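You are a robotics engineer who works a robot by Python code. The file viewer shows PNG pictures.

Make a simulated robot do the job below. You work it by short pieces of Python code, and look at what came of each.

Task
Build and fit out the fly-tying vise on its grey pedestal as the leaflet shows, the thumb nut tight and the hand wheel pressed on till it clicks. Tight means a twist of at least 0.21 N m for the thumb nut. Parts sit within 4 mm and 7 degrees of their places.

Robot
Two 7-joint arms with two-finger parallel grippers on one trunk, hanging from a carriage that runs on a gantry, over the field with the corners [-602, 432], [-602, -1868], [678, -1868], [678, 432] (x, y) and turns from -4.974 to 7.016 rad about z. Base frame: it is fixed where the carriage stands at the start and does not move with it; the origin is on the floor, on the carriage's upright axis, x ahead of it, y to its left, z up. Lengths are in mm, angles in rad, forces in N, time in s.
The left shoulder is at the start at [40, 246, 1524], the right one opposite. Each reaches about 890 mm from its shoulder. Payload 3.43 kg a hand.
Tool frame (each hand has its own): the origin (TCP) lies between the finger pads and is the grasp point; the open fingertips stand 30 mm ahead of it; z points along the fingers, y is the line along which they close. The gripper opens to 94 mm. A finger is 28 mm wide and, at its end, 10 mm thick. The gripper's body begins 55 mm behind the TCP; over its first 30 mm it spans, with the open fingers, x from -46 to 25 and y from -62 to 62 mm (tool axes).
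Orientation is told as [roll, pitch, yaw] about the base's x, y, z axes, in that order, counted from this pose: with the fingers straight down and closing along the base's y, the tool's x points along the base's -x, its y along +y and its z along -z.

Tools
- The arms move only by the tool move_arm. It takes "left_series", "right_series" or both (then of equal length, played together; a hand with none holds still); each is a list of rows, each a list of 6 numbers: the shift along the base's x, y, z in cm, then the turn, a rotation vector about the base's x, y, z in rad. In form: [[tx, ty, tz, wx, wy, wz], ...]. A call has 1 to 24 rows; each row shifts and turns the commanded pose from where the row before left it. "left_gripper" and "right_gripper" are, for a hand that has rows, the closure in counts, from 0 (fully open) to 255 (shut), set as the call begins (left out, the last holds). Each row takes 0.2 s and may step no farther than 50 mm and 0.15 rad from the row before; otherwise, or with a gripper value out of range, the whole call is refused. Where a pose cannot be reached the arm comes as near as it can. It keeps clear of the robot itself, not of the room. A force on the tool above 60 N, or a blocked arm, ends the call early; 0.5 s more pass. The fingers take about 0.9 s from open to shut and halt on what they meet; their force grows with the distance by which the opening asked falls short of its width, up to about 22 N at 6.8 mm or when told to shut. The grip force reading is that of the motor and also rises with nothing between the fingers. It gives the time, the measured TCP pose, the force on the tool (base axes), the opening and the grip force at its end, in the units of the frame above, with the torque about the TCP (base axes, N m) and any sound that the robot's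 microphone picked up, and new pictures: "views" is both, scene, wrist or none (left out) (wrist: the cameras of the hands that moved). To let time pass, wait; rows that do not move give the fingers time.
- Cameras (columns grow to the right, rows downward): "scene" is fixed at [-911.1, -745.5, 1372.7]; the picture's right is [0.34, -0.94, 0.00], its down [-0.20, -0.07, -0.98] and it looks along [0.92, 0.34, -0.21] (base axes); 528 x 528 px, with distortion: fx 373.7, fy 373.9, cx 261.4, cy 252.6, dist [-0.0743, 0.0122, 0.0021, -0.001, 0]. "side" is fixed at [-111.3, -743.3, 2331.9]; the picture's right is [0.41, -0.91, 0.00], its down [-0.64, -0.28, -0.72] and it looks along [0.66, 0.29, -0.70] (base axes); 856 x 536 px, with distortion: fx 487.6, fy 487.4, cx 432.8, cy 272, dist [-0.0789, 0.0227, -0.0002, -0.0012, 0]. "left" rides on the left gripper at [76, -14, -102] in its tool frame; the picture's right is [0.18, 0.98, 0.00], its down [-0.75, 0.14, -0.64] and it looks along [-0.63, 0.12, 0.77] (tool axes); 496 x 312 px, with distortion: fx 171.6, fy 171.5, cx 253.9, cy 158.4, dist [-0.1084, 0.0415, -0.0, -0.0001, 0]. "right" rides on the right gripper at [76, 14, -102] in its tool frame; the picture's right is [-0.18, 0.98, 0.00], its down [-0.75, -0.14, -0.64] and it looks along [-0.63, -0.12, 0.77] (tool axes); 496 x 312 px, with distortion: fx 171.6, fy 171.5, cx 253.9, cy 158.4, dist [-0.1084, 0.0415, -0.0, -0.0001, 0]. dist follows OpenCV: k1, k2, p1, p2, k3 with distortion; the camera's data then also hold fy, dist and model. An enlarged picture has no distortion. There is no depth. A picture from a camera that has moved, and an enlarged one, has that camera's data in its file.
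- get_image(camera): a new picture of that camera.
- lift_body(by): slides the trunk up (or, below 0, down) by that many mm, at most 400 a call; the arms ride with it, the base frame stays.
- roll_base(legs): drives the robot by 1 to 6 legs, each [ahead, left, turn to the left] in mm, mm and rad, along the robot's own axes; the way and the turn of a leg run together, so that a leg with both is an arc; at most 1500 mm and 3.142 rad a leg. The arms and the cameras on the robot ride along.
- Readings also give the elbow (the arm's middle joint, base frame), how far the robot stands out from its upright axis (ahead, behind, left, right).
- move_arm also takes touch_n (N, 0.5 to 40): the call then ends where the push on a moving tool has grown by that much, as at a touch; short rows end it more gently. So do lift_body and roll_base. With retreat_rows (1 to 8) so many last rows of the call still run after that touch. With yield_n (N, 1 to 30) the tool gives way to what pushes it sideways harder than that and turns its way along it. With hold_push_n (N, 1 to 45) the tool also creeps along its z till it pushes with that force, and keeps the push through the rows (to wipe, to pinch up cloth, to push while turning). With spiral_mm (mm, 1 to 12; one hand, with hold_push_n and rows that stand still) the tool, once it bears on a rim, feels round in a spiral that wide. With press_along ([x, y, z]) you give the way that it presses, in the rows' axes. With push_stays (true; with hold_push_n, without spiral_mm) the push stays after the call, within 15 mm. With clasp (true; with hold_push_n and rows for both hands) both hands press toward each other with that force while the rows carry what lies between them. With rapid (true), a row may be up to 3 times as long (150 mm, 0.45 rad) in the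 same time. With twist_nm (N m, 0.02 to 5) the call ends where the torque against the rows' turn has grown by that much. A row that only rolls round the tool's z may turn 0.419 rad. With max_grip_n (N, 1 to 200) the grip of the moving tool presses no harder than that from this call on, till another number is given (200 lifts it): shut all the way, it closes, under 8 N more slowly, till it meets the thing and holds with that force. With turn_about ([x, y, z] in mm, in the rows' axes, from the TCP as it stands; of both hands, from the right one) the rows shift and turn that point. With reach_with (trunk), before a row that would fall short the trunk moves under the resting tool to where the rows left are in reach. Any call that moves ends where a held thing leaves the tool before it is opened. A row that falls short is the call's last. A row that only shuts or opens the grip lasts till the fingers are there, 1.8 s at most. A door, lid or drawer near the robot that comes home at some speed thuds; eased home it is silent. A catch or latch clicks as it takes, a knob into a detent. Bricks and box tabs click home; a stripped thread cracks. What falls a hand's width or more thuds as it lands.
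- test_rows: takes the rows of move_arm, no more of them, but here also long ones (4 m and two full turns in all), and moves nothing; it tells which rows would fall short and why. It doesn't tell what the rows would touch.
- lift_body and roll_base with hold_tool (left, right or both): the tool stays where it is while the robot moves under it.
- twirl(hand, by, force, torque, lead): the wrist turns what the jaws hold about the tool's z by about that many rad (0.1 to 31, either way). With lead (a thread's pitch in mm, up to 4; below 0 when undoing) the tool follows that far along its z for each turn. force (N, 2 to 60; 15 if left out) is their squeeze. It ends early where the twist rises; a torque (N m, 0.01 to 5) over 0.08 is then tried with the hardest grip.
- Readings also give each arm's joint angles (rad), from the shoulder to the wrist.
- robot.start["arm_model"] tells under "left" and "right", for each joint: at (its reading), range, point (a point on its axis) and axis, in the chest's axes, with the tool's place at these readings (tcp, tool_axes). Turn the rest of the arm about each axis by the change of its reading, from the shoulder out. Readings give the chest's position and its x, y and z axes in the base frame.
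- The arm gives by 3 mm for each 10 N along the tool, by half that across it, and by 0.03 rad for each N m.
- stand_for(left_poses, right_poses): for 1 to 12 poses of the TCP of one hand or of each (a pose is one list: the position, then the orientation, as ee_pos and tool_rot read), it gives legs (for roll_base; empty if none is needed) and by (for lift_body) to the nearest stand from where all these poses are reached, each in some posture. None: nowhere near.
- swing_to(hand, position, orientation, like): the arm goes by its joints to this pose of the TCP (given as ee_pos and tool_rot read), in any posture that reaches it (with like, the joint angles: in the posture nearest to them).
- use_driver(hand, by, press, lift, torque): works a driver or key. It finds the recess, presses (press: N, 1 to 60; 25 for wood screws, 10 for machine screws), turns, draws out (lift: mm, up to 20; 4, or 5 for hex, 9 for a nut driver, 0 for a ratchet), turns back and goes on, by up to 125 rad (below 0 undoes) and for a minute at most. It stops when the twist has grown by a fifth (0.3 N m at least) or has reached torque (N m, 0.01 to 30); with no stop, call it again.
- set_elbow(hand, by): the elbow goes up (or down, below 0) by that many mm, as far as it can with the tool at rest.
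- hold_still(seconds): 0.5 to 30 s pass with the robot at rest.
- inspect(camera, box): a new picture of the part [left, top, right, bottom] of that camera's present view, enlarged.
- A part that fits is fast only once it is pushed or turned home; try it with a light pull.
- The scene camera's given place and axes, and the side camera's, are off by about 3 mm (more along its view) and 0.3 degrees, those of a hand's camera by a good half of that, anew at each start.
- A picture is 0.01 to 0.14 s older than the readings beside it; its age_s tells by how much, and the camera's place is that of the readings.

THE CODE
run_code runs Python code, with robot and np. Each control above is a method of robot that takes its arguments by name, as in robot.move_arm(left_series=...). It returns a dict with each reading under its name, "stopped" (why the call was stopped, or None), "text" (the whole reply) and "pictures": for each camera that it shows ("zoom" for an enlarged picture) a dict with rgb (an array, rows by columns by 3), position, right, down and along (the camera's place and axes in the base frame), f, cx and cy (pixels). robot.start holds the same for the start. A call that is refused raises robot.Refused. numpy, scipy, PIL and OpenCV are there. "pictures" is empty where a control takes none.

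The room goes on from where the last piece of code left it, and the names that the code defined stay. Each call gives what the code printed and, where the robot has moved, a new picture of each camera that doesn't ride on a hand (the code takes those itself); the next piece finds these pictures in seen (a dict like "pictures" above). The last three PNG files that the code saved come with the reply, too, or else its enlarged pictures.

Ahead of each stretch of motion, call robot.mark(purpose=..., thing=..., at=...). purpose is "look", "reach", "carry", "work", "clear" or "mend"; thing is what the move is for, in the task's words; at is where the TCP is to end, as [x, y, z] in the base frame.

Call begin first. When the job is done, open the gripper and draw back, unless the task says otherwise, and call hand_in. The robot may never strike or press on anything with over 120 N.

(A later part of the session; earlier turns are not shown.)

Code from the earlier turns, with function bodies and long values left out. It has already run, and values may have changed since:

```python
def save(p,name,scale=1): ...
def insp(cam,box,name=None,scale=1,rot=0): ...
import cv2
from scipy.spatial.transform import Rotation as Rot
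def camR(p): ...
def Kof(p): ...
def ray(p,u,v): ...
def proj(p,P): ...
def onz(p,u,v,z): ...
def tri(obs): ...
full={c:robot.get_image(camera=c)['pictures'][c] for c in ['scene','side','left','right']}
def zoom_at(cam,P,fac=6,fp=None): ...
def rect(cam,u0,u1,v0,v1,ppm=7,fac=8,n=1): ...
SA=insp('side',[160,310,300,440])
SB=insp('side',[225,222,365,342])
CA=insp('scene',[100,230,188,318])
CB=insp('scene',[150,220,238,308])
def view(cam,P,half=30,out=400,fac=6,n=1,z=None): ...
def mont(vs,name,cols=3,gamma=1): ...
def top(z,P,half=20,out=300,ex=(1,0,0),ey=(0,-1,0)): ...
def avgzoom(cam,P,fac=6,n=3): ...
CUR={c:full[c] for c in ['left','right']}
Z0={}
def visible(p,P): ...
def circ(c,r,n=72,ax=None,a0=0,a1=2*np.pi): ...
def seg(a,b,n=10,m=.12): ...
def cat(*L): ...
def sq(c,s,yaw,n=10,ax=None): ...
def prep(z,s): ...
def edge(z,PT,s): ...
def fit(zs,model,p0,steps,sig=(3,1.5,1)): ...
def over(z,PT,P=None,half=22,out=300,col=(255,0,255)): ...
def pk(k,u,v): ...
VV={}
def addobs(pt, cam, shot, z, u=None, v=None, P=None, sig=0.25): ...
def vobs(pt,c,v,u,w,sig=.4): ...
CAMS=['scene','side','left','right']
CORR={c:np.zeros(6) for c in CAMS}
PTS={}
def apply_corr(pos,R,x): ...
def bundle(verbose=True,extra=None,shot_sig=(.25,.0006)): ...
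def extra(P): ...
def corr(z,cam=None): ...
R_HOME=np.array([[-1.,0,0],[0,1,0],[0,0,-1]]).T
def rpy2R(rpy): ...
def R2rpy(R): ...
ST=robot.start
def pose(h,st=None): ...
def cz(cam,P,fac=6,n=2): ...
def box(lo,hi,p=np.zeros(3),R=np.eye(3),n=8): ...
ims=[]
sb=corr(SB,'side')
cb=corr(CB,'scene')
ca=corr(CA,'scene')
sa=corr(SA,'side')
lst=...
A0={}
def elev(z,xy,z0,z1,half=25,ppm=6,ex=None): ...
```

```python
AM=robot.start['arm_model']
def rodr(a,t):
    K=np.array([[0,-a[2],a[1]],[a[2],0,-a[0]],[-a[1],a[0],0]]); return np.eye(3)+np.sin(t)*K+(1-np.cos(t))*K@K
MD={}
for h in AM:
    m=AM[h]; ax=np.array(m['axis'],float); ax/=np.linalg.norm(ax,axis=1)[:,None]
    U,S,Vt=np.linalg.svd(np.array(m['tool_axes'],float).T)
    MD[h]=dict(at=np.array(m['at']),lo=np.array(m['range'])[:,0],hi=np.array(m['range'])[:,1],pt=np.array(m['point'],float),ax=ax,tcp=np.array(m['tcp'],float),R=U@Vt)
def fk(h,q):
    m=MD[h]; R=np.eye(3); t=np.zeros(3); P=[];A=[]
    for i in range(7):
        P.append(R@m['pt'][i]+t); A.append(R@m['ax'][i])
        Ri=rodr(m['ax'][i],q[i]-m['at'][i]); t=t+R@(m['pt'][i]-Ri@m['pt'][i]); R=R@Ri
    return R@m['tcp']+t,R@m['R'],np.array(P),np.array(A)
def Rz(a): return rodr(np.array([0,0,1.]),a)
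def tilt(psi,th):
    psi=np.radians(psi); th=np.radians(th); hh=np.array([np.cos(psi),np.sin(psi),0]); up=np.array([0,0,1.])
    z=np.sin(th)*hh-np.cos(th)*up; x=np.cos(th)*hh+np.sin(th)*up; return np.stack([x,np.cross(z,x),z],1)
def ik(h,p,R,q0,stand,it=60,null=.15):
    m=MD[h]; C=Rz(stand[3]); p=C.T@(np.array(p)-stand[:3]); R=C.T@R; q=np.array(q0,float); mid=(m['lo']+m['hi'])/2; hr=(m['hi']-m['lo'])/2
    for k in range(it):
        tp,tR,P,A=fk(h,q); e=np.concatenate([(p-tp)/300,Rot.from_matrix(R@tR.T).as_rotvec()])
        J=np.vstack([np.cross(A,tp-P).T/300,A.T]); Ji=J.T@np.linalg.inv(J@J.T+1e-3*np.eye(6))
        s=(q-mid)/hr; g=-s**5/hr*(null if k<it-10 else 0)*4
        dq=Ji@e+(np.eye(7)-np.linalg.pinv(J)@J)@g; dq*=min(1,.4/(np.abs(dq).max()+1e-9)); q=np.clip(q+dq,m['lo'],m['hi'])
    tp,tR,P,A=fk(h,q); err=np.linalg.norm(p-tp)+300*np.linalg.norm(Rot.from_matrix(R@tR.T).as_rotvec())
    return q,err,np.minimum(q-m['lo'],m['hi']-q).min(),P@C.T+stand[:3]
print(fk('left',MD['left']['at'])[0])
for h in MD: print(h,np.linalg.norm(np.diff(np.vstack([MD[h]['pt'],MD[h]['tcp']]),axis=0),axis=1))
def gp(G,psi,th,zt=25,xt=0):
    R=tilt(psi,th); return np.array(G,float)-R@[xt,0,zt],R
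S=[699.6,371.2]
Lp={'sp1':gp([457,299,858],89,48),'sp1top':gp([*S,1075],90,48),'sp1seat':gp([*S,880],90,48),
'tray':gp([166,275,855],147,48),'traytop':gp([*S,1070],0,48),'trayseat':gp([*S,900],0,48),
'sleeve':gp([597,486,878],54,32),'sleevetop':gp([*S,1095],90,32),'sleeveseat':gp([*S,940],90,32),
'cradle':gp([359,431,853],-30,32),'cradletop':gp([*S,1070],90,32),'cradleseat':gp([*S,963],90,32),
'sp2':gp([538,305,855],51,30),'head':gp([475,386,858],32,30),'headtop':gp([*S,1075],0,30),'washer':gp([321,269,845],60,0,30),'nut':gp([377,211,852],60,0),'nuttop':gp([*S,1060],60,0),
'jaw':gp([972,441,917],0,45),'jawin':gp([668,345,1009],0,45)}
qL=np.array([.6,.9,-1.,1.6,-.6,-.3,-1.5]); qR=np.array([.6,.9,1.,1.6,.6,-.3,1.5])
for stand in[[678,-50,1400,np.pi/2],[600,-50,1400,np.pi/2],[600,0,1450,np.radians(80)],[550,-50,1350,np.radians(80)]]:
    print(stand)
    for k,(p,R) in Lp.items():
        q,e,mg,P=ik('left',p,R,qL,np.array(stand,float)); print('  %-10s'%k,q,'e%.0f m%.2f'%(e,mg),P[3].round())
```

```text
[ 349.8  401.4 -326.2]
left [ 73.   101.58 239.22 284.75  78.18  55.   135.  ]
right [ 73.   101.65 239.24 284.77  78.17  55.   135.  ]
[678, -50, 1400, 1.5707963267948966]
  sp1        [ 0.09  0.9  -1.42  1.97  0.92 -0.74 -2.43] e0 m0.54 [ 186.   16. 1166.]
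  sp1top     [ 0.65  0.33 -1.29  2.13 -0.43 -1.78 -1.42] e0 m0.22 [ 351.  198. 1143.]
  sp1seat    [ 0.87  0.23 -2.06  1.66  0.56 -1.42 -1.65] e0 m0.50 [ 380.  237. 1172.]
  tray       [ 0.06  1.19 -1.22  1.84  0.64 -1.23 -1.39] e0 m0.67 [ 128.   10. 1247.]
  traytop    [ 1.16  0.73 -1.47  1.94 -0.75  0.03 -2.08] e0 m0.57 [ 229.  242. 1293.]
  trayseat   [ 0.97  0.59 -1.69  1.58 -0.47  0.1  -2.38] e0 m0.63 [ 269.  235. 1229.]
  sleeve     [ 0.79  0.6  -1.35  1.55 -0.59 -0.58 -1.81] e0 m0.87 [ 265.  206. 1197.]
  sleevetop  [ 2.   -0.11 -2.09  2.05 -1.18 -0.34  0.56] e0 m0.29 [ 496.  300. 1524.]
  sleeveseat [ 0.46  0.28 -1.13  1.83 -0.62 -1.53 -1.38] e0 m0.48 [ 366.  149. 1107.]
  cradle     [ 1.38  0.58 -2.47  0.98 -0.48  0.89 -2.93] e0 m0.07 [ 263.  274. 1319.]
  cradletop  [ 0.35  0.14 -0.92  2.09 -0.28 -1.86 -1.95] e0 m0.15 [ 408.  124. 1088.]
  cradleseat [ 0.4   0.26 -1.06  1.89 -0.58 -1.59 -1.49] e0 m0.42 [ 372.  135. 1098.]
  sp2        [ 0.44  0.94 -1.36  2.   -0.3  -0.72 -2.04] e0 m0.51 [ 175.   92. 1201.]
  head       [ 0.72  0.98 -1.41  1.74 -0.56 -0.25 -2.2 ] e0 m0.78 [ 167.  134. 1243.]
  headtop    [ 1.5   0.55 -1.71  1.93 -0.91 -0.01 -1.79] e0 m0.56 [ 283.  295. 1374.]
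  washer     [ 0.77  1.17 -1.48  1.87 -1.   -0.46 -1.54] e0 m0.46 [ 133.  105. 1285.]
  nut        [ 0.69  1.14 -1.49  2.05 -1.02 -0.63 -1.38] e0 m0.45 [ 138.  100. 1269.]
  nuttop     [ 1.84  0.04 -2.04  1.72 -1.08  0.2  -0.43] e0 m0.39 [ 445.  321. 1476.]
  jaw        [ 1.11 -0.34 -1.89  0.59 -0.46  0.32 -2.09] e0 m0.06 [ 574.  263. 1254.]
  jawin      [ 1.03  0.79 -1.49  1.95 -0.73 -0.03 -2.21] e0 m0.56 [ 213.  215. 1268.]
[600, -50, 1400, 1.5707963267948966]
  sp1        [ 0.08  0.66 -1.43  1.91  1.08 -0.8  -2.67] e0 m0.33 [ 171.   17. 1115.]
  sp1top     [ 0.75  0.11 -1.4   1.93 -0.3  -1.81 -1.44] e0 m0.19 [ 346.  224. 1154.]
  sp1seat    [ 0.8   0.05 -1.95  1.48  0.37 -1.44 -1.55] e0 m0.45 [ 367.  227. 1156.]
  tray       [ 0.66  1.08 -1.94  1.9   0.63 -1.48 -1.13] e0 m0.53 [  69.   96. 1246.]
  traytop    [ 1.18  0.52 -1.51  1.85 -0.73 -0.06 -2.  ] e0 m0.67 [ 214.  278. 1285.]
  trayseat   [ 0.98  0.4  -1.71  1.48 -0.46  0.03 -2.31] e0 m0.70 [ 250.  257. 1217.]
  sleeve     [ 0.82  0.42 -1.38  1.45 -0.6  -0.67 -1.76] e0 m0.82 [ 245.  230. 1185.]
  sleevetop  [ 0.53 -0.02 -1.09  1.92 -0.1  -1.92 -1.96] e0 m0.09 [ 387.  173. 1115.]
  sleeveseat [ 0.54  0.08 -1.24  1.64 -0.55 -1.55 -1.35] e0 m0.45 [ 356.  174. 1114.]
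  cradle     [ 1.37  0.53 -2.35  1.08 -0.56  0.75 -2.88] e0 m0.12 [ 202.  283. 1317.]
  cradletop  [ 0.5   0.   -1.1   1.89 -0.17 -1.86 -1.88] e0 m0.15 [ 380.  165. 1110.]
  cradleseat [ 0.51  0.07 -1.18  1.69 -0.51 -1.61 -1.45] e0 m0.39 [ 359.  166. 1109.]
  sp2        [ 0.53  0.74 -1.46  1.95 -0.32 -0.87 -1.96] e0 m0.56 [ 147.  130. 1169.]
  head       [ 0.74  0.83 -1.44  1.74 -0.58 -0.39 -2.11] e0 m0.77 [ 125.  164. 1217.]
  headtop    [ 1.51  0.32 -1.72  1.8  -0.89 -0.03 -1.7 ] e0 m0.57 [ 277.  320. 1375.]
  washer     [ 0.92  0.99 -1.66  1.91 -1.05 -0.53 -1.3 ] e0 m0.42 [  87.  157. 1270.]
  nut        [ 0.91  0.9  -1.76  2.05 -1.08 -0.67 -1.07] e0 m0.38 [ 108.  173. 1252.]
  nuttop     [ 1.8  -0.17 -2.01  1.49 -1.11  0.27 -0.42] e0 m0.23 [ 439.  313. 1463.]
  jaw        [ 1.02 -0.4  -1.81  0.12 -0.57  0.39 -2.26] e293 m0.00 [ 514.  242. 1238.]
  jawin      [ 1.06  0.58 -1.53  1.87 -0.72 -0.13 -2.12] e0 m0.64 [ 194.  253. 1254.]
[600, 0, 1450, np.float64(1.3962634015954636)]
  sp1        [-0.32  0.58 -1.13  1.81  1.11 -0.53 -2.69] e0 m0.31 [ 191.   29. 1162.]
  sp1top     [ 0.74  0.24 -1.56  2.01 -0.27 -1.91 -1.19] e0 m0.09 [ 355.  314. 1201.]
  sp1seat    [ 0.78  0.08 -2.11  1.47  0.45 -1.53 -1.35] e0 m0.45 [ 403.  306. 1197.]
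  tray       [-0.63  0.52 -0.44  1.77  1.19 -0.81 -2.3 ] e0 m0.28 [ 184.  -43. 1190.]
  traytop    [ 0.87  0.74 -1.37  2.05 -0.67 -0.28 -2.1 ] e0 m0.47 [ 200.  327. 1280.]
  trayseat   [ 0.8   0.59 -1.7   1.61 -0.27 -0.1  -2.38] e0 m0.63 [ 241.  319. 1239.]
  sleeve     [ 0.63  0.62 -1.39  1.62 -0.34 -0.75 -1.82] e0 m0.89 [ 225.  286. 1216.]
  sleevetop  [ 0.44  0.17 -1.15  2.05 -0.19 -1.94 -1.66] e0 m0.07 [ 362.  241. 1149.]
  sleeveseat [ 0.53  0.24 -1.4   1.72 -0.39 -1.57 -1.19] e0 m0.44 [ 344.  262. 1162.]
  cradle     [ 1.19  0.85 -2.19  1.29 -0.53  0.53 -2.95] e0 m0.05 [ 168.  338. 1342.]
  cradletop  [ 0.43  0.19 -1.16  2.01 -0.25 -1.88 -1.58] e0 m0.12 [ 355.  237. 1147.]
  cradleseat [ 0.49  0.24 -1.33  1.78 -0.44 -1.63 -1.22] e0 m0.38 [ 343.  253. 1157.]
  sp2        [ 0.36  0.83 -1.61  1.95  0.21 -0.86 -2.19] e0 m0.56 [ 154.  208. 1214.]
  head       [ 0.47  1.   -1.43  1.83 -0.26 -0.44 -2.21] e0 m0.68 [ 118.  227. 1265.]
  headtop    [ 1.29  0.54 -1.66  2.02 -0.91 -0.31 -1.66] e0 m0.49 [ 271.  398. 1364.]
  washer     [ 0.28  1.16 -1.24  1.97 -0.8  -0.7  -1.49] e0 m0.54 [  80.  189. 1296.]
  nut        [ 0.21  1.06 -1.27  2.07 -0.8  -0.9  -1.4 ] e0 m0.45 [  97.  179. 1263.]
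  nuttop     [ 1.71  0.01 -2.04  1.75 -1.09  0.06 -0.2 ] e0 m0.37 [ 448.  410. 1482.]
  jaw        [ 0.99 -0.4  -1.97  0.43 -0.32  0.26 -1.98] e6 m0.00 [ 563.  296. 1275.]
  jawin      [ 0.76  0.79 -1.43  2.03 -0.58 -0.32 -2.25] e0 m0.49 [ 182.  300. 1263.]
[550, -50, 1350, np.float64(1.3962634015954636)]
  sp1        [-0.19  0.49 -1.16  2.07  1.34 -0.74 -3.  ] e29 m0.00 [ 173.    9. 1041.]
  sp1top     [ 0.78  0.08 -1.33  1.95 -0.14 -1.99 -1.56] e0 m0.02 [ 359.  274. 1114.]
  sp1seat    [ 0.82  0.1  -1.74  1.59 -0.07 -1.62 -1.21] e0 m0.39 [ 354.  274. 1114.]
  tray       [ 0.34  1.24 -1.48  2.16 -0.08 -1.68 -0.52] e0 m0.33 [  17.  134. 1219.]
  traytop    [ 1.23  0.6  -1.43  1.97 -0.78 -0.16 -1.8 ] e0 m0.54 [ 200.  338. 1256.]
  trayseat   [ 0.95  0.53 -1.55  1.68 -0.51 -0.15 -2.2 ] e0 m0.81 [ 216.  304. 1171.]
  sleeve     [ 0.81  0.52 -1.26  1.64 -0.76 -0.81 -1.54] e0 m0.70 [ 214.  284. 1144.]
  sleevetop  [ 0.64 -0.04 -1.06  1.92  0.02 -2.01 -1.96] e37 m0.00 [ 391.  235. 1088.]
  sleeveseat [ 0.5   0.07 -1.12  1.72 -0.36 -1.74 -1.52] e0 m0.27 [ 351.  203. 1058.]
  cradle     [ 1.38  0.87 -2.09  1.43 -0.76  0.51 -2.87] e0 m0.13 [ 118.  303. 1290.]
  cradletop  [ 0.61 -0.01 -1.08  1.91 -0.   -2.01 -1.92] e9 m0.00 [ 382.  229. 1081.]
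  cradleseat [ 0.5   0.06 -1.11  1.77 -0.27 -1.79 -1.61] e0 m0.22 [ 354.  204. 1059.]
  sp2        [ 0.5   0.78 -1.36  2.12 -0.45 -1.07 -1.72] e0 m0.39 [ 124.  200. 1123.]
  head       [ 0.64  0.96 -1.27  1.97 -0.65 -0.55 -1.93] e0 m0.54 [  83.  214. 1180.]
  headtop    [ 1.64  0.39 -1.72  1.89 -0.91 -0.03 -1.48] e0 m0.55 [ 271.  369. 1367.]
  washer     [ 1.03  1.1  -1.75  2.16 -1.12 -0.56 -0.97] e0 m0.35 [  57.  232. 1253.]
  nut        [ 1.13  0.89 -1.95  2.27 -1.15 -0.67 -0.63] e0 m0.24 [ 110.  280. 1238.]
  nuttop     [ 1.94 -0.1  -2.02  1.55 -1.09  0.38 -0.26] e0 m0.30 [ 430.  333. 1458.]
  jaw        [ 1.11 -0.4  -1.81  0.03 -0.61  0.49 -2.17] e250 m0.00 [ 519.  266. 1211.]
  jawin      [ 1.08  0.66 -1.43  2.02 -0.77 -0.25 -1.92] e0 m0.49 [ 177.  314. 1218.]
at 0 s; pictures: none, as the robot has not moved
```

```python
def frame(z,x):
    z=np.array(z,float); z/=np.linalg.norm(z); x=np.array(x,float); x=x-z*(x@z); x/=np.linalg.norm(x); return np.stack([x,np.cross(z,x),z],1)
c65,s65=np.cos(np.radians(63)),np.sin(np.radians(63))
Rw=frame([c65,s65,0],[-s65,c65,0])
Lp2={'jaw':gp([972,441,908],0,0,30),'jawup':gp([972,441,960],0,0,30),'jawin0':gp([610,345,1009],0,90,30),'jawin':gp([680,345,1009],0,90,30),'nuttop':gp([*S,1045],45,0),'nut':gp([377,211,852],60,0),'tray':gp([166,275,855],147,48),'cradle':gp([359,431,853],0,32),'cradleS':gp([*S,1070],120,32),'cradleS2':gp([*S,963],120,32)}
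Rp2={'ring':gp([575,422,845],160,0,30),'ringon':gp([718,345,1009],180,90,30),'wheel':gp([904,268,845],110,63,30,-14),'wheelon':(np.array([747,345,1009])-Rw@[-14,0,30],Rw),
'brass':gp([1165,556,870],110,30),'white':gp([943,618,860],120,30),'yellow':gp([1195,289,860],110,30),'pin1':gp([652,292,875],120,30),'sBrass':gp([787,392,900],150,30),'sGreen':gp([838,393,900],130,30),'silver':gp([1139,442,900],120,30)}
def best(h,p,R,stand):
    out=[]
    for q0 in([qL,[1.2,.2,-1.8,1.2,-.6,0,-1.5],[.6,.2,-1,1.5,0,-1,0]] if h=='left' else [qR,[1.2,.2,1.8,1.2,.6,0,1.5],[.6,.2,1,1.5,0,-1,0]]):
        out.append(ik(h,p,R,q0,np.array(stand,float),it=50))
    return min(out,key=lambda o:(o[1]>1)*o[1]-o[2])
for stand in[[678,0,1400,np.pi/2],[678,50,1400,np.radians(80)],[660,0,1350,np.radians(80)],[600,0,1400,np.radians(90)]]:
    print(stand)
    for h,PP in(('left',Lp2),('right',Rp2)):
      for k,(p,R) in PP.items():
        q,e,mg,P=best(h,p,R,stand); print('  %s %-10s'%(h[0],k),q,'e%.0f m%.2f'%(e,mg),P[3].round())
```

```text
[678, 0, 1400, 1.5707963267948966]
  l jaw        [ 0.64 -0.4  -0.68  0.65 -0.12 -1.52  2.62] e277 m0.00 [ 582.  241. 1170.]
  l jawup      [ 0.65 -0.4  -0.69  0.7  -0.01 -1.61  2.52] e304 m0.00 [ 583.  244. 1174.]
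  l jawin0     [ 0.81  0.98 -1.79  1.75  0.18  0.81 -2.39] e0 m0.61 [ 167.  190. 1248.]
  l jawin      [ 0.81  0.84 -1.8   1.75  0.19  0.67 -2.38] e0 m0.62 [ 200.  215. 1224.]
  l nuttop     [ 1.81  0.04 -2.03  1.87 -1.07  0.11 -0.56] e0 m0.39 [ 445.  373. 1469.]
  l nut        [ 0.41  1.2  -1.3   2.15 -0.97 -0.73 -1.44] e0 m0.37 [ 127.  108. 1265.]
  l tray       [ 0.3   1.24 -1.67  1.89  0.87 -1.25 -1.37] e0 m0.60 [ 121.   77. 1267.]
  l cradle     [ 1.13  1.01 -1.91  1.4  -0.61  0.4  -2.72] e0 m0.28 [ 160.  221. 1304.]
  l cradleS    [ 2.01 -0.4  -2.11  1.93 -1.3  -0.05  1.2 ] e0 m0.00 [ 588.  320. 1513.]
  l cradleS2   [ 0.45  0.16 -1.27  1.84 -0.22 -1.93 -1.2 ] e0 m0.07 [ 407.  195. 1098.]
  r ring       [ 0.29 -0.31 -0.76  1.13  0.57 -1.55  2.17] e0 m0.09 [ 800.  153. 1104.]
  r ringon     [ 0.15 -0.4   0.73  1.9   0.7  -2.01  0.39] e529 m0.00 [ 811.  110. 1087.]
  r wheel      [ 0.97 -0.4   2.57  1.93  0.44 -1.98 -0.06] e47 m0.00 [ 808.  287. 1198.]
  r wheelon    [-0.51 -0.28 -0.8   1.63  1.16  0.56  1.47] e0 m0.12 [ 809.  -98. 1111.]
  r brass      [ 0.89 -0.08  1.4   1.1   0.93 -1.11  0.65] e0 m0.33 [ 929.  309. 1191.]
  r white      [ 0.41 -0.25  0.6   1.25 -0.09 -1.2   2.16] e0 m0.15 [ 858.  196. 1105.]
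  r yellow     [ 0.37 -0.19  1.4   1.72  0.79 -1.73  0.63] e0 m0.21 [ 891.  169. 1087.]
  r pin1       [-0.46 -0.01 -0.77  1.97  0.69 -0.96  2.54] e0 m0.39 [ 898.  -91. 1087.]
  r sBrass     [-0.11 -0.4   0.09  1.92  1.13 -1.56  0.76] e92 m0.00 [ 794.   36. 1086.]
  r sGreen     [-0.2  -0.4   0.29  2.08  0.51 -1.42  1.39] e193 m0.00 [ 800.    6. 1085.]
  r silver     [ 0.41 -0.18  0.98  1.61  0.84 -1.68  0.85] e0 m0.22 [ 889.  192. 1098.]
[678, 50, 1400, np.float64(1.3962634015954636)]
  l jaw        [ 1.17 -0.4  -1.63  0.61 -1.34 -0.33 -1.88] e113 m0.00 [ 649.  375. 1280.]
  l jawup      [ 0.52 -0.4  -0.79  0.97  0.32 -1.71  2.35] e139 m0.00 [ 623.  273. 1148.]
  l jawin0     [ 0.54  1.2  -1.71  1.93  0.29  0.75 -2.52] e0 m0.48 [ 155.  258. 1268.]
  l jawin      [ 0.59  1.05 -1.74  1.94  0.29  0.59 -2.52] e0 m0.48 [ 186.  283. 1235.]
  l nuttop     [ 1.84  0.18 -2.05  2.14 -1.07 -0.   -0.28] e0 m0.37 [ 467.  463. 1475.]
  l nut        [-0.07  1.4  -1.18  2.28 -0.48 -0.83 -1.62] e0 m0.24 [ 120.  195. 1312.]
  l tray       [-0.5   1.18 -1.09  1.91  1.32 -1.1  -1.67] e0 m0.15 [ 134.  124. 1257.]
  l cradle     [ 0.77  1.36 -1.65  1.67 -0.5   0.29 -2.74] e0 m0.26 [ 135.  257. 1325.]
  l cradleS    [ 2.06 -0.39 -2.11  2.13 -1.29  0.02  1.52] e0 m0.01 [ 642.  376. 1527.]
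  l cradleS2   [ 0.38  0.29 -1.3   2.01 -0.17 -2.01 -1.05] e24 m0.00 [ 399.  272. 1093.]
  r ring       [ 0.22 -0.34 -0.96  1.15  0.51 -1.56  2.23] e0 m0.06 [ 806.  156. 1101.]
  r ringon     [ 2.97  2.57  2.57  1.73 -1.24  0.47  3.  ] e189 m0.00 [1091.   -8. 1106.]
  r wheel      [ 0.97 -0.4   2.57  1.96  0.18 -1.99  0.05] e115 m0.00 [ 856.  311. 1198.]
  r wheelon    [-0.6  -0.21 -0.92  1.64  1.1   0.6   1.45] e0 m0.19 [ 803. -103. 1121.]
  r brass      [ 0.96 -0.21  1.44  1.11  1.01 -1.01  0.45] e0 m0.19 [ 935.  329. 1210.]
  r white      [ 0.32 -0.25  0.36  1.27 -0.29 -1.19  2.4 ] e0 m0.15 [ 878.  188. 1095.]
  r yellow     [ 0.32 -0.25  1.21  1.73  0.86 -1.75  0.57] e0 m0.15 [ 894.  169. 1084.]
  r pin1       [-0.48  0.06 -0.93  1.97  0.71 -0.94  2.52] e0 m0.46 [ 898.  -89. 1090.]
  r sBrass     [-0.26 -0.4  -0.1   1.95  1.01 -1.54  0.83] e83 m0.00 [ 786.   22. 1092.]
  r sGreen     [-0.33 -0.4   0.31  2.04 -0.87 -1.36  2.63] e75 m0.00 [ 793.   -5. 1092.]
  r silver     [ 0.36 -0.25  0.8   1.63  0.9  -1.69  0.81] e0 m0.16 [ 892.  193. 1095.]
[660, 0, 1350, np.float64(1.3962634015954636)]
  l jaw        [ 0.69 -0.4  -0.6   0.72  0.06 -1.6   2.51] e211 m0.00 [ 608.  267. 1131.]
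  l jawup      [ 0.7  -0.4  -0.65  0.84  0.24 -1.74  2.37] e210 m0.00 [ 609.  268. 1133.]
  l jawin0     [ 0.66  1.22 -1.64  2.    0.22  0.69 -2.4 ] e0 m0.52 [ 136.  221. 1235.]
  l jawin      [ 0.71  1.06 -1.68  1.99  0.23  0.53 -2.39] e0 m0.52 [ 170.  252. 1203.]
  l nuttop     [ 1.96  0.19 -2.04  2.02 -1.06  0.19 -0.39] e0 m0.40 [ 444.  401. 1467.]
  l nut        [ 0.16  1.38 -1.1   2.37 -0.96 -0.77 -1.25] e0 m0.14 [ 107.  168. 1262.]
  l tray       [ 1.19  1.22 -2.47  2.1  -1.09 -1.43  0.78] e0 m0.10 [ 138.  251. 1277.]
  l cradle     [ 0.94  1.35 -1.63  1.69 -0.67  0.3  -2.68] e0 m0.32 [ 121.  222. 1286.]
  l cradleS    [ 2.2  -0.3  -2.09  2.06 -1.24  0.13  1.33] e0 m0.10 [ 595.  321. 1523.]
  l cradleS2   [ 0.45  0.22 -1.19  1.99 -0.09 -2.01 -1.25] e54 m0.00 [ 408.  244. 1051.]
  r ring       [ 0.34 -0.36 -0.89  1.16  0.53 -1.66  2.15] e0 m0.04 [ 790.  141. 1066.]
  r ringon     [ 2.97  2.57  2.57  1.83 -1.26  0.52  3.  ] e270 m0.00 [1073.  -58. 1056.]
  r wheel      [ 1.17 -0.4   2.57  2.11  0.04 -1.96  0.25] e148 m0.00 [ 844.  296. 1202.]
  r wheelon    [-0.5  -0.19 -0.96  1.79  1.09  0.43  1.3 ] e0 m0.21 [ 798. -126. 1053.]
  r brass      [ 1.04 -0.13  1.33  0.96  1.07 -0.99  0.55] e0 m0.27 [ 946.  292. 1185.]
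  r white      [ 0.5  -0.28  0.42  1.19 -0.04 -1.27  2.16] e0 m0.12 [ 860.  190. 1075.]
  r yellow     [ 0.3  -0.18  1.02  1.76  0.8  -1.82  0.83] e0 m0.19 [ 896.  116. 1032.]
  r pin1       [-0.34  0.01 -0.94  2.05  0.89 -1.13  2.35] e0 m0.41 [ 872.  -94. 1024.]
  r sBrass     [-0.08 -0.31 -0.23  1.94  1.02 -1.73  1.09] e0 m0.09 [ 803.   20. 1028.]
  r sGreen     [-0.13 -0.38 -0.11  2.02  1.06 -1.57  1.21] e0 m0.02 [ 781.   10. 1035.]
  r silver     [ 0.43 -0.15  0.68  1.58  0.81 -1.76  1.03] e0 m0.25 [ 907.  161. 1052.]
[600, 0, 1400, np.float64(1.5707963267948966)]
  l jaw        [ 0.68 -0.4  -0.66  0.48  0.41 -1.49  2.22] e496 m0.00 [ 504.  251. 1179.]
  l jawup      [ 0.68 -0.4  -0.68  0.71 -0.02 -1.68  2.6 ] e406 m0.00 [ 504.  251. 1179.]
  l jawin0     [ 0.81  0.82 -1.8   1.75  0.2   0.65 -2.38] e0 m0.62 [ 126.  219. 1221.]
  l jawin      [ 0.82  0.66 -1.82  1.7   0.22  0.53 -2.36] e0 m0.64 [ 170.  244. 1199.]
  l nuttop     [ 1.78 -0.17 -1.99  1.64 -1.11  0.18 -0.55] e0 m0.24 [ 438.  365. 1456.]
  l nut        [ 0.75  0.95 -1.68  2.15 -1.09 -0.8  -1.08] e0 m0.36 [  96.  190. 1236.]
  l tray       [ 0.83  1.1  -2.07  2.   -0.31 -1.53 -0.19] e0 m0.47 [  64.  161. 1269.]
  l cradle     [ 1.09  0.94 -1.83  1.5  -0.62  0.25 -2.62] e0 m0.39 [  99.  236. 1288.]
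  l cradleS    [ 1.84 -0.4  -2.    1.62 -1.47 -0.07  1.05] e72 m0.00 [ 512.  333. 1467.]
  l cradleS2   [ 0.52 -0.05 -1.35  1.61 -0.14 -1.93 -1.2 ] e0 m0.08 [ 401.  213. 1111.]
  r ring       [ 0.22 -0.16 -0.73  1.34  0.71 -1.62  1.96] e0 m0.24 [ 771.  135. 1082.]
  r ringon     [ 0.35 -0.4   1.08  1.84  0.43 -2.01  0.47] e514 m0.00 [ 739.  163. 1101.]
  r wheel      [ 0.9  -0.33  2.48  1.88  0.27 -2.01  0.19] e7 m0.00 [ 755.  280. 1176.]
  r wheelon    [-0.56 -0.11 -0.73  1.82  1.09  0.45  1.48] e0 m0.29 [ 788. -119. 1105.]
  r brass      [ 0.89  0.16  1.39  0.84  0.81 -1.11  0.77] e0 m0.56 [ 930.  301. 1198.]
  r white      [ 1.11 -0.23  1.7   1.01  0.92 -0.75  0.4 ] e0 m0.17 [ 798.  339. 1246.]
  r yellow     [ 0.43  0.02  1.49  1.51  0.6  -1.72  0.75] e0 m0.28 [ 883.  182. 1093.]
  r pin1       [-0.63 -0.02 -0.46  2.11  0.31 -0.99  2.61] e0 m0.38 [ 826. -136. 1110.]
  r sBrass     [-0.05 -0.39  0.23  1.92  1.14 -1.72  0.68] e0 m0.01 [ 723.   53. 1083.]
  r sGreen     [ 0.04 -0.4   0.44  1.95  1.36 -1.6   0.56] e73 m0.00 [ 726.   82. 1084.]
  r silver     [ 0.51 -0.    1.1   1.41  0.73 -1.68  0.84] e0 m0.32 [ 873.  217. 1110.]
at 0 s; pictures: none, as the robot has not moved
```

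```python
import itertools
Mi=np.diag([1,-1,1.]); qa=np.array([.6,.9,-1.,1.6,-.6,-.3,-1.5]); pl,Rl,_,_=fk('left',qa)
for s in itertools.product([1,-1],repeat=3):
    sg=np.array([1,1,1,1,*s]); pr,Rr,_,_=fk('right',qa*sg)
    e=np.linalg.norm(Mi@pl-pr)+100*np.linalg.norm(Mi@Rl@Mi-Rr)
    if e<20: SG=sg; print(sg,e)
Q0=[qL,np.array([1.2,.2,-1.8,1.2,-.6,0,-1.5]),np.array([.6,.2,-1,1.5,0,-1,0]),np.array([.6,.2,-1,1.5,0,-1,2])]
def best(h,p,R,stand):
    out=[ik(h,p,R,q0*(SG if h=='right' else 1),np.array(stand,float),it=40) for q0 in Q0]
    return min(out,key=lambda o:(o[1]>1)*o[1]-o[2])
for stand in[[678,0,1400,np.pi/2],[678,80,1400,np.radians(70)],[600,0,1400,np.radians(90)]]:
    print(stand)
    for h,PP in(('left',{k:Lp2[k] for k in['jaw','jawup','jawin','nuttop']}),('right',Rp2)):
      for k,(p,R) in PP.items():
        q,e,mg,P=best(h,p,R,stand); print('  %s %-10s'%(h[0],k),q,'e%.0f m%.2f'%(e,mg),P[3].round())
```

```text
[1 1 1 1 1 1 1] 0.12215261613086636
[678, 0, 1400, 1.5707963267948966]
  l jaw        [ 0.64 -0.4  -0.68  0.65 -0.12 -1.52  2.62] e277 m0.00 [ 582.  240. 1170.]
  l jawup      [ 0.65 -0.4  -0.69  0.7  -0.01 -1.61  2.52] e304 m0.00 [ 583.  244. 1174.]
  l jawin      [ 0.86  0.83 -1.87  1.75  0.25  0.66 -2.35] e0 m0.65 [ 202.  223. 1229.]
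  l nuttop     [ 1.81  0.04 -2.03  1.87 -1.07  0.11 -0.56] e0 m0.39 [ 445.  373. 1468.]
  r ring       [ 1.08 -0.21 -1.73  0.89 -1.22 -0.34 -1.71] e0 m0.19 [ 823.  324. 1241.]
  r ringon     [ 0.86  0.92 -1.86  1.75  0.24  0.75 -2.36] e0 m0.65 [1176.  207. 1243.]
  r wheel      [-0.14  1.01 -1.44  1.88  0.98 -0.1  -2.52] e0 m0.48 [1194.   15. 1194.]
  r wheelon    [-0.51 -0.28 -0.8   1.63  1.16  0.56  1.47] e0 m0.12 [ 809.  -98. 1111.]
  r brass      [ 0.91  1.09 -1.52  1.21 -0.45  0.06 -1.85] e0 m1.01 [1211.  186. 1289.]
  r white      [ 0.99  0.73 -1.55  1.2  -0.54 -0.16 -1.81] e0 m0.93 [1128.  269. 1252.]
  r yellow     [ 0.    1.6  -1.21  1.77  0.14 -0.   -1.89] e0 m0.74 [1264.   51. 1380.]
  r pin1       [ 0.79  0.44 -1.85  1.98 -0.37 -1.21 -1.39] e0 m0.53 [1042.  261. 1169.]
  r sBrass     [ 0.68  0.89 -1.34  1.96 -0.68 -0.5  -2.06] e0 m0.55 [1168.  194. 1220.]
  r sGreen     [ 0.51  0.99 -1.22  2.04 -0.55 -0.67 -1.9 ] e0 m0.47 [1192.  152. 1222.]
  r silver     [ 0.44  1.39 -1.1   1.65 -0.45 -0.01 -2.  ] e0 m0.86 [1252.   91. 1325.]
[678, 80, 1400, np.float64(1.2217304763960306)]
  l jaw        [ 1.24 -0.39 -1.83  0.76 -1.26 -0.12 -1.62] e0 m0.02 [ 703.  415. 1295.]
  l jawup      [ 1.45 -0.36 -1.96  0.98 -1.22  0.1  -1.41] e0 m0.04 [ 702.  436. 1353.]
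  l jawin      [ 0.42  1.17 -1.77  2.04  0.5   0.56 -2.61] e0 m0.39 [ 199.  360. 1250.]
  l nuttop     [ 1.84  0.28 -2.08  2.33 -1.08 -0.1  -0.05] e0 m0.18 [ 507.  531. 1473.]
  r ring       [ 0.18 -0.38 -1.1   1.13  0.42 -1.55  2.29] e0 m0.02 [ 803.  150. 1104.]
  r ringon     [ 0.97  0.66 -1.99  1.74  0.08  0.77 -2.43] e0 m0.57 [1176.  184. 1229.]
  r wheel      [ 0.13  1.01 -1.69  1.9   0.78 -0.03 -2.59] e0 m0.41 [1184.  -37. 1194.]
  r wheelon    [-0.62 -0.13 -1.03  1.64  1.04  0.6   1.42] e0 m0.27 [ 794. -112. 1121.]
  r brass      [ 1.05  0.78 -1.6   1.16 -0.57  0.02 -1.97] e0 m0.90 [1204.  173. 1268.]
  r white      [ 1.03  0.42 -1.6   1.16 -0.61 -0.19 -1.92] e0 m0.82 [1121.  255. 1234.]
  r yellow     [ 0.31  1.4  -1.17  1.75 -0.3  -0.02 -2.16] e0 m0.76 [1245.  -43. 1322.]
  r pin1       [ 0.77  0.26 -2.02  1.98 -0.24 -1.21 -1.64] e0 m0.53 [1055.  223. 1150.]
  r sBrass     [ 0.79  0.63 -1.51  1.93 -0.77 -0.52 -2.12] e0 m0.58 [1160.  169. 1197.]
  r sGreen     [ 0.63  0.76 -1.37  2.02 -0.67 -0.7  -2.  ] e0 m0.49 [1176.  113. 1187.]
  r silver     [ 0.98  1.11 -1.57  1.62 -0.57 -0.04 -2.08] e0 m0.89 [1246.   73. 1300.]
[600, 0, 1400, np.float64(1.5707963267948966)]
  l jaw        [ 0.68 -0.4  -0.66  0.48  0.41 -1.49  2.22] e495 m0.00 [ 504.  250. 1179.]
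  l jawup      [ 0.68 -0.4  -0.68  0.71 -0.   -1.67  2.59] e406 m0.00 [ 504.  250. 1179.]
  l jawin      [ 0.86  0.65 -1.88  1.7   0.29  0.52 -2.33] e0 m0.68 [ 173.  252. 1205.]
  l nuttop     [ 1.78 -0.17 -1.99  1.64 -1.11  0.18 -0.55] e0 m0.24 [ 438.  365. 1456.]
  r ring       [ 1.2   0.01 -1.91  1.23 -1.13 -0.24 -1.57] e0 m0.34 [ 822.  352. 1266.]
  r ringon     [ 0.86  1.06 -1.87  1.72  0.24  0.92 -2.35] e0 m0.65 [1127.  179. 1268.]
  r wheel      [-0.24  1.14 -1.3   1.83  0.92  0.03 -2.36] e0 m0.54 [1142.    8. 1235.]
  r wheelon    [-0.56 -0.11 -0.73  1.82  1.09  0.45  1.48] e0 m0.29 [ 788. -119. 1105.]
  r brass      [ 0.95  1.07 -1.58  0.94 -0.45  0.28 -1.93] e0 m0.91 [1128.  195. 1288.]
  r white      [ 1.    0.82 -1.56  1.12 -0.53 -0.01 -1.88] e0 m0.94 [1072.  255. 1263.]
  r yellow     [-0.02  1.59 -1.19  1.55  0.14  0.21 -1.86] e0 m0.96 [1186.   51. 1378.]
  r pin1       [ 0.5   0.74 -1.65  2.11  0.07 -1.11 -2.05] e0 m0.40 [1053.  167. 1161.]
  r sBrass     [ 0.63  1.07 -1.29  1.97 -0.64 -0.35 -2.16] e0 m0.55 [1130.  158. 1253.]
  r sGreen     [ 0.45  1.18 -1.17  2.03 -0.49 -0.48 -1.97] e0 m0.48 [1148.  120. 1264.]
  r silver     [ 0.81  1.42 -1.53  1.46 -0.38  0.21 -2.02] e0 m0.98 [1176.  101. 1344.]
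at 0 s; pictures: none, as the robot has not moved
```

```python
def cyl_sil(z,a,b,r,n=12):
    a=np.array(a,float);b=np.array(b,float); d=(b-a)/np.linalg.norm(b-a); w=z['position']-a; w=w-d*(w@d); D=np.linalg.norm(w); w/=D; s=np.cross(d,w)
    c=r/D; k=np.sqrt(1-c*c)
    return cat(*[seg(a+r*(c*w+sg*k*s),b+r*(c*w+sg*k*s),n) for sg in(1,-1)])
def headm(p,z):
    x,y,zt,yw,off,L,r,dz,rb=p; yw=np.radians(yw); d=np.array([np.cos(yw),np.sin(yw),0]); n=np.array([np.sin(yw),-np.cos(yw),0]); up=np.array([0,0,1.])
    c=np.array([x,y,zt]); b=c+off*n-dz*up
    return cat(circ(c,13),sq(c,10.8,yw),circ(b-d*L/2,r,ax=(n,up)),circ(b-d*L/2,rb,36,ax=(n,up)),cyl_sil(z,b-d*L/2,b+d*L/2,r,20),circ(b+d*L/2,r,16,ax=(n,up),a0=.8,a1=2.2))
zs=[Z0['head',c] for c in CAMS]
ph,s=fit(zs,headm,[*PTS['head'],31.6,26,34,14,14,5.3],[1,1,1,3,1,1,.5,1,.3],sig=(3,1.5,1,1)); print(ph,s)
ims=[over(z,headm(ph,z),half=35,out=400) for z in zs]
zt=cz('scene',[195,255,850],6,3); Z0['trayall','scene']=zt
def traym(p,z):
    x,y,yw,L,r,zd,zh=p; yw=np.radians(yw); d=np.array([np.cos(yw),np.sin(yw),0]); c=np.array([x,y,0]); up=np.array([0,0,1.])
    return cat(circ(c+up*zh,13),circ(c+L*d+up*zd,r),circ(c+up*844,13,20,a0=2.3,a1=5.1),circ(c+L*d+up*844,r,30,a0=3.2,a1=5.1),cyl_sil(z,c+up*844,c+up*zh,13),cyl_sil(z,c+L*d+up*844,c+L*d+up*zd,r))
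t0=onz(ca,128/2,930/2,860); t1=onz(ca,324/2,890/2,858); print(t0,t1)
pt,s=fit(zt,traym,[t0[0],t0[1],np.degrees(np.arctan2(*(t1-t0)[1::-1])),np.linalg.norm((t1-t0)[:2]),30,858,860],[1,1,3,1,1,1,1],sig=(3,1.5,1,1)); print(pt,s)
ims.append(over(zt,traym(pt,zt),half=60,out=400))
fk_=tri([(sa,492/1.5,447/1.5),(ca,366/2,709/2)]); print('cradle bend',fk_)
print('fork',tri([(sa,466/1.5,383/1.5),(ca,351/2,579/2)]))
mont(ims,'a.png',3,.8)
# sockets
ims=[]
for k,R_,r_ in[('sBrass',13,10),('sGreen',15.5,12.5),('sSilver',10,7),('sOrange',11.5,8.5)]:
    m=lambda p:cat(circ(p[:3],p[3]),circ(p[:3],p[4]))
    p,s=fit([Z0[k,'side'],Z0[k,'scene']],m,[*A0[k],R_,r_],[1,1,.5,.5,.5],sig=(1.5,1)); print(k,p,s); A0[k]=p[:3]
    ims+=[over(Z0[k,c],m(p),half=20,out=240) for c in['side','scene']]
mont(ims,'b.png',4,.6)
```

```text
[474.81 385.77 871.52  32.49  25.59  34.04  13.89  14.23   5.14] 0.39016274548661534
[168.08 275.14 860.  ] [225.75 244.25 858.  ]
[167.82 275.37 -26.59  64.65  28.15 858.44 859.71] 0.4216400940921514
cradle bend (array([425.29, 391.49, 846.23]), [0.7275749683010097, 0.7275749683011699])
fork (array([434.42, 400.14, 895.4 ]), [0.574165147407464, 0.5741651474075835])
sBrass [785.94 392.11 878.08  13.1    9.21] 0.40737283069146696
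sGreen [836.93 393.25 876.81  15.55  12.09] 0.4106229649504833
sSilver [790.63 341.81 878.24   9.87   6.29] 0.37486852960562567
sOrange [836.49 342.39 877.29  11.3    7.83] 0.3786997558288697
at 0 s; pictures: a.png, b.png
```

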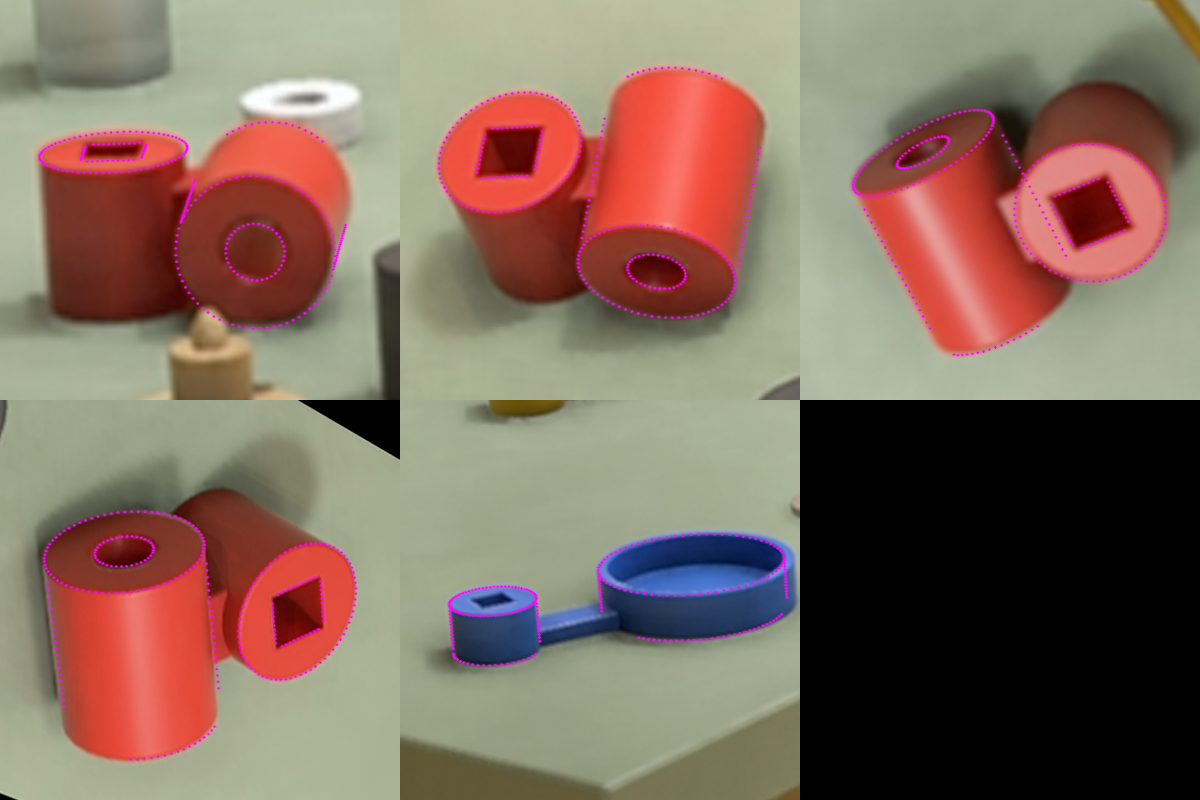

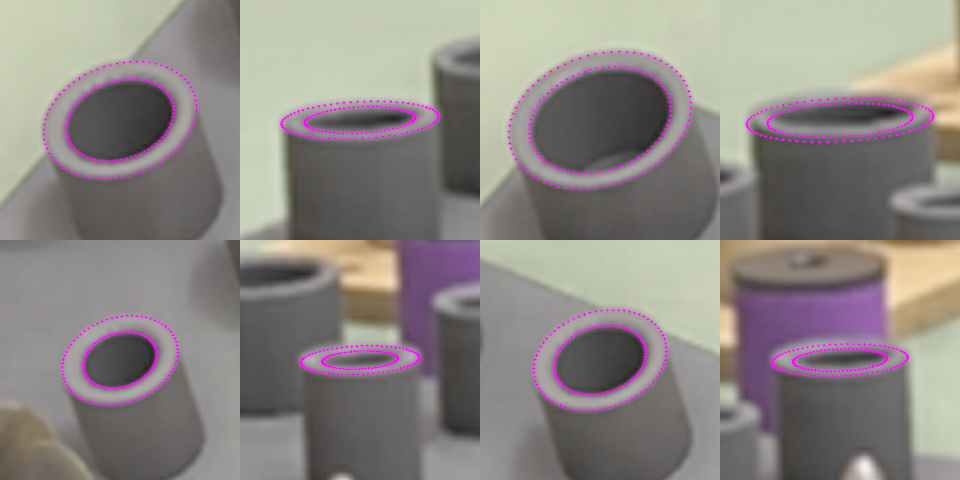

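```python
LOG=[]
def upd(r,quiet=False,hands=('left','right')):
    global ST
    ST=r; LOG.append({k:v for k,v in r.items() if k!='pictures'})
    if not quiet:
        print('t=%.1f stopped=%s'%(r['clock'],r['stopped']))
        for h in hands: print(' ',h,np.array(r[h+'_ee_pos']),'rpy',np.round(r[h+'_tool_rot'],3).tolist(),'F',r[h+'_wrist_force'],'T',r[h+'_wrist_torque'],'open',r[h+'_opening'],'grip',r[h+'_grip_force'],'\n     q',np.array(r[h+'_joint angles']),'elbow',r[h+'_elbow'])
        known=('clock','left_','right_','trunk travel','robot x','stands out','chest')
        ex=[l for l in r['text'].split('\n') if not l.startswith(known)]
        if ex: print('  text:',' | '.join(ex))
    return r
def stand_now():
    x,y,hd=ST['robot x, y, heading']; A=np.array(ST['chest axes']); c=np.array(ST['chest position']); return np.array([c[0],c[1],c[2],np.arctan2(A[0][1],A[0][0])])
def leg_to(X,Y,H):
    x,y,hd=ST['robot x, y, heading']; T=H-hd; d=Rz(-hd)[:2,:2]@[X-x,Y-y]
    V=np.eye(2) if abs(T)<1e-4 else np.array([[np.sin(T),-(1-np.cos(T))],[1-np.cos(T),np.sin(T)]])/T
    a=np.linalg.solve(V,d); return [float(a[0]),float(a[1]),float(T)]
lg=leg_to(590,-50,np.pi/2); print(lg)
robot.mark(purpose='reach',thing='white ring and the parts on the table',at=[568,413,1120])
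r=upd(robot.roll_base(legs=[lg])); print(r['text'])
```

```text
[425.27343392949354, -502.00184605675815, 1.5747963267948966]
t=5.5 stopped=None
  left [ 192.   307.1 1197.8] rpy [0.0, -0.001, 1.57] F [0.5, 0.5, 0.5] T [0.0, -0.02, -0.01] open 93.7 grip 0.2 
     q [ 1.26  1.4  -1.42  2.12 -1.46 -0.13  2.29] elbow [20.6, 83.3, 1499.6]
  right [ 571.7  420.6 1118.6] rpy [0.002, 0.001, 1.57] F [-0.9, 0.7, 0.2] T [0.0, 0.0, 0.02] open 94.1 grip 0.0 
     q [ 0.38 -0.13 -0.7   1.52  0.44 -1.93  0.28] elbow [778.6, 144.8, 1220.1]
  text: cut short: leg 1
clock: 5.5
left_ee_pos: [192.0, 307.1, 1197.8]
left_tool_rot: [0.0, -0.001, 1.57]
left_wrist_force: [0.5, 0.5, 0.5]
left_wrist_torque: [0.0, -0.02, -0.01]
left_opening: 93.7
left_grip_force: 0.2
left_joint angles: [1.257, 1.395, -1.422, 2.124, -1.461, -0.131, 2.29]
left_elbow: [20.6, 83.3, 1499.6]
right_ee_pos: [571.7, 420.6, 1118.6]
right_tool_rot: [0.002, 0.001, 1.57]
right_wrist_force: [-0.9, 0.7, 0.2]
right_wrist_torque: [0.0, 0.0, 0.02]
right_opening: 94.1
right_grip_force: 0.0
right_joint angles: [0.375, -0.126, -0.7, 1.525, 0.436, -1.925, 0.284]
right_elbow: [778.6, 144.8, 1220.1]
trunk travel left (down, up): [-677.0, 104.0]
robot x, y, heading: [595.5, -42.5, 1.567]
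stands out: [511.0, 94.0, 646.0, 310.0]
chest position: [594.3, -41.8, 1524.0]
chest axes: [[-0.0004, 1.0, 0.0001], [-1.0, -0.0004, 0.0001], [0.0001, -0.0001, 1.0]]
cut short: leg 1
at 5 s; pictures: scene, side
```

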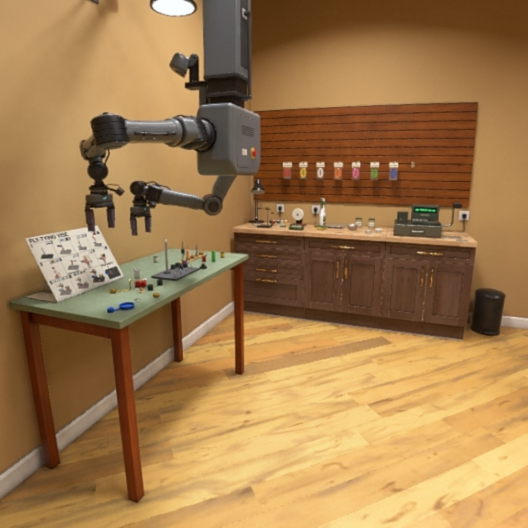

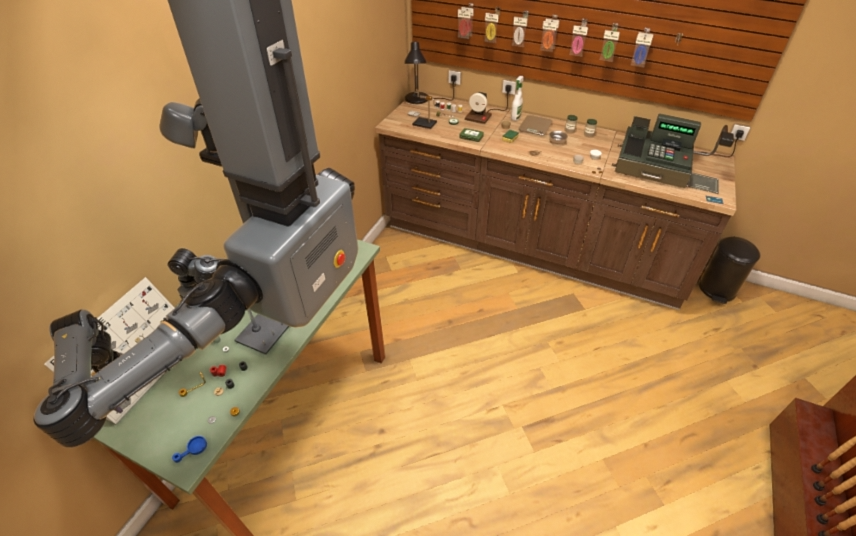

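```python
GEO={'washer':(13,3.8,None),'nut':(14.7,3.7,None),'head':(13,None,32),'sp1':(13,None,-2),'cradle':(13,None,-30),'ring':(11.2,5.25,None),'sleeve':(12.9,None,-36),'sp2':(13,None,50.7),'tray':(13,None,-27),
'purple':(13.5,3.5,None),'white':(13.5,3.5,None),'red':(13.5,3.5,None),'yellow':(13.5,3.5,None),'wheel':(9.5,5,None),'sBrass':(13.1,9.3,None),'sGreen':(15.5,12.1,None),'sSilver':(9.9,6.4,None),'sOrange':(11.3,7.9,None)}
for k in A0:
    if k not in PTS: PTS[k]=np.array(A0[k])
PTS['tray']=np.array([167.8,275.4,859.7])
ZZ={}; YAW={}
def see(k,c,shot,z=None,sig=.25,add=True,sigs=(4,2,1),fac=6,xy0=None):
    R,r,yw=GEO[k]; zt=PTS[k][2]; z=z or cz(c,PTS[k],fac); ZZ[k,c,shot]=z; xy=PTS[k][:2] if xy0 is None else xy0
    if yw is None:
        m=lambda p:cat(circ([p[0],p[1],zt],R),circ([p[0],p[1],zt],r,36)); p,s=fit(z,m,xy,[1,1],sig=sigs)
        m=lambda p:cat(circ([p[0],p[1],zt],p[2]),circ([p[0],p[1],zt],p[3],36)); p,s=fit(z,m,[*p,R,r],[.3,.3,.2,.2],sig=(1.5,1))
    else:
        m=lambda p:cat(circ([p[0],p[1],zt],R),sq([p[0],p[1],zt],10.9,np.radians(p[2]),16)); p,s=fit(z,m,[*xy,yw],[1,1,3],sig=sigs)
        m=lambda p:cat(circ([p[0],p[1],zt],p[2]),sq([p[0],p[1],zt],p[3],np.radians(p[4]),16)); p,s=fit(z,m,[p[0],p[1],R,10.9,p[2]],[.3,.3,.2,.2,2],sig=(1.5,1))
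    print(k,c,'d',p[:2]-PTS[k][:2],p[2:],round(s,2))
    if add: addobs(k,c,shot,z,P=[p[0],p[1],zt],sig=sig)
    return over(z,m(p),half=R+6,out=240)
def snap(h):
    CUR[h]=robot.get_image(camera=h)['pictures'][h]; return corr(CUR[h],h)
mont([cv2.resize(snap(h)['rgb'],None,fx=2,fy=2) for h in['left','right']],'a.png',1)
ims=[]
for k,c in[('tray','left'),('washer','left'),('cradle','left'),('nut','left'),('tray','side'),('sp2','side'),('ring','right'),('sleeve','right'),('head','right'),('sp1','right'),('sp2','right'),('cradle','right'),('sBrass','right'),('sSilver','right'),('washer','right'),('sp1','left')]:
    if c=='side' or visible(corr(CUR[c],c),PTS[k]): ims.append(see(k,c,1))
mont(ims,'b.png',5,.8)
```

```text
tray left d [-2.23  0.42] [ 12.99  10.62 -24.38] 0.37
washer left d [-1.03  2.  ] [12.88  3.82] 0.48
cradle left d [-1.27  1.99] [ 13.02  10.59 -29.91] 0.4
tray side d [-1.26 -1.01] [ 13.06  10.51 -25.01] 0.44
sp2 side d [-0.11  0.17] [13.01 10.38 50.63] 0.42
ring right d [-0.13  0.29] [11.13  5.36] 0.52
sleeve right d [-0.18  0.4 ] [ 12.77  11.12 -36.12] 0.42
head right d [-0.77 -0.09] [13.08 11.21 31.53] 0.4
cradle right d [-0.68 -0.14] [ 13.12  10.93 -29.63] 0.41
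sBrass right d [ 1.02 -1.14] [13.09  8.92] 0.17
sSilver right d [ 1.99 -0.36] [9.64 6.54] 0.39
sp1 left d [-0.84  2.49] [12.98 10.95 -1.85] 0.42
at 5 s; pictures: a.png, b.png
```

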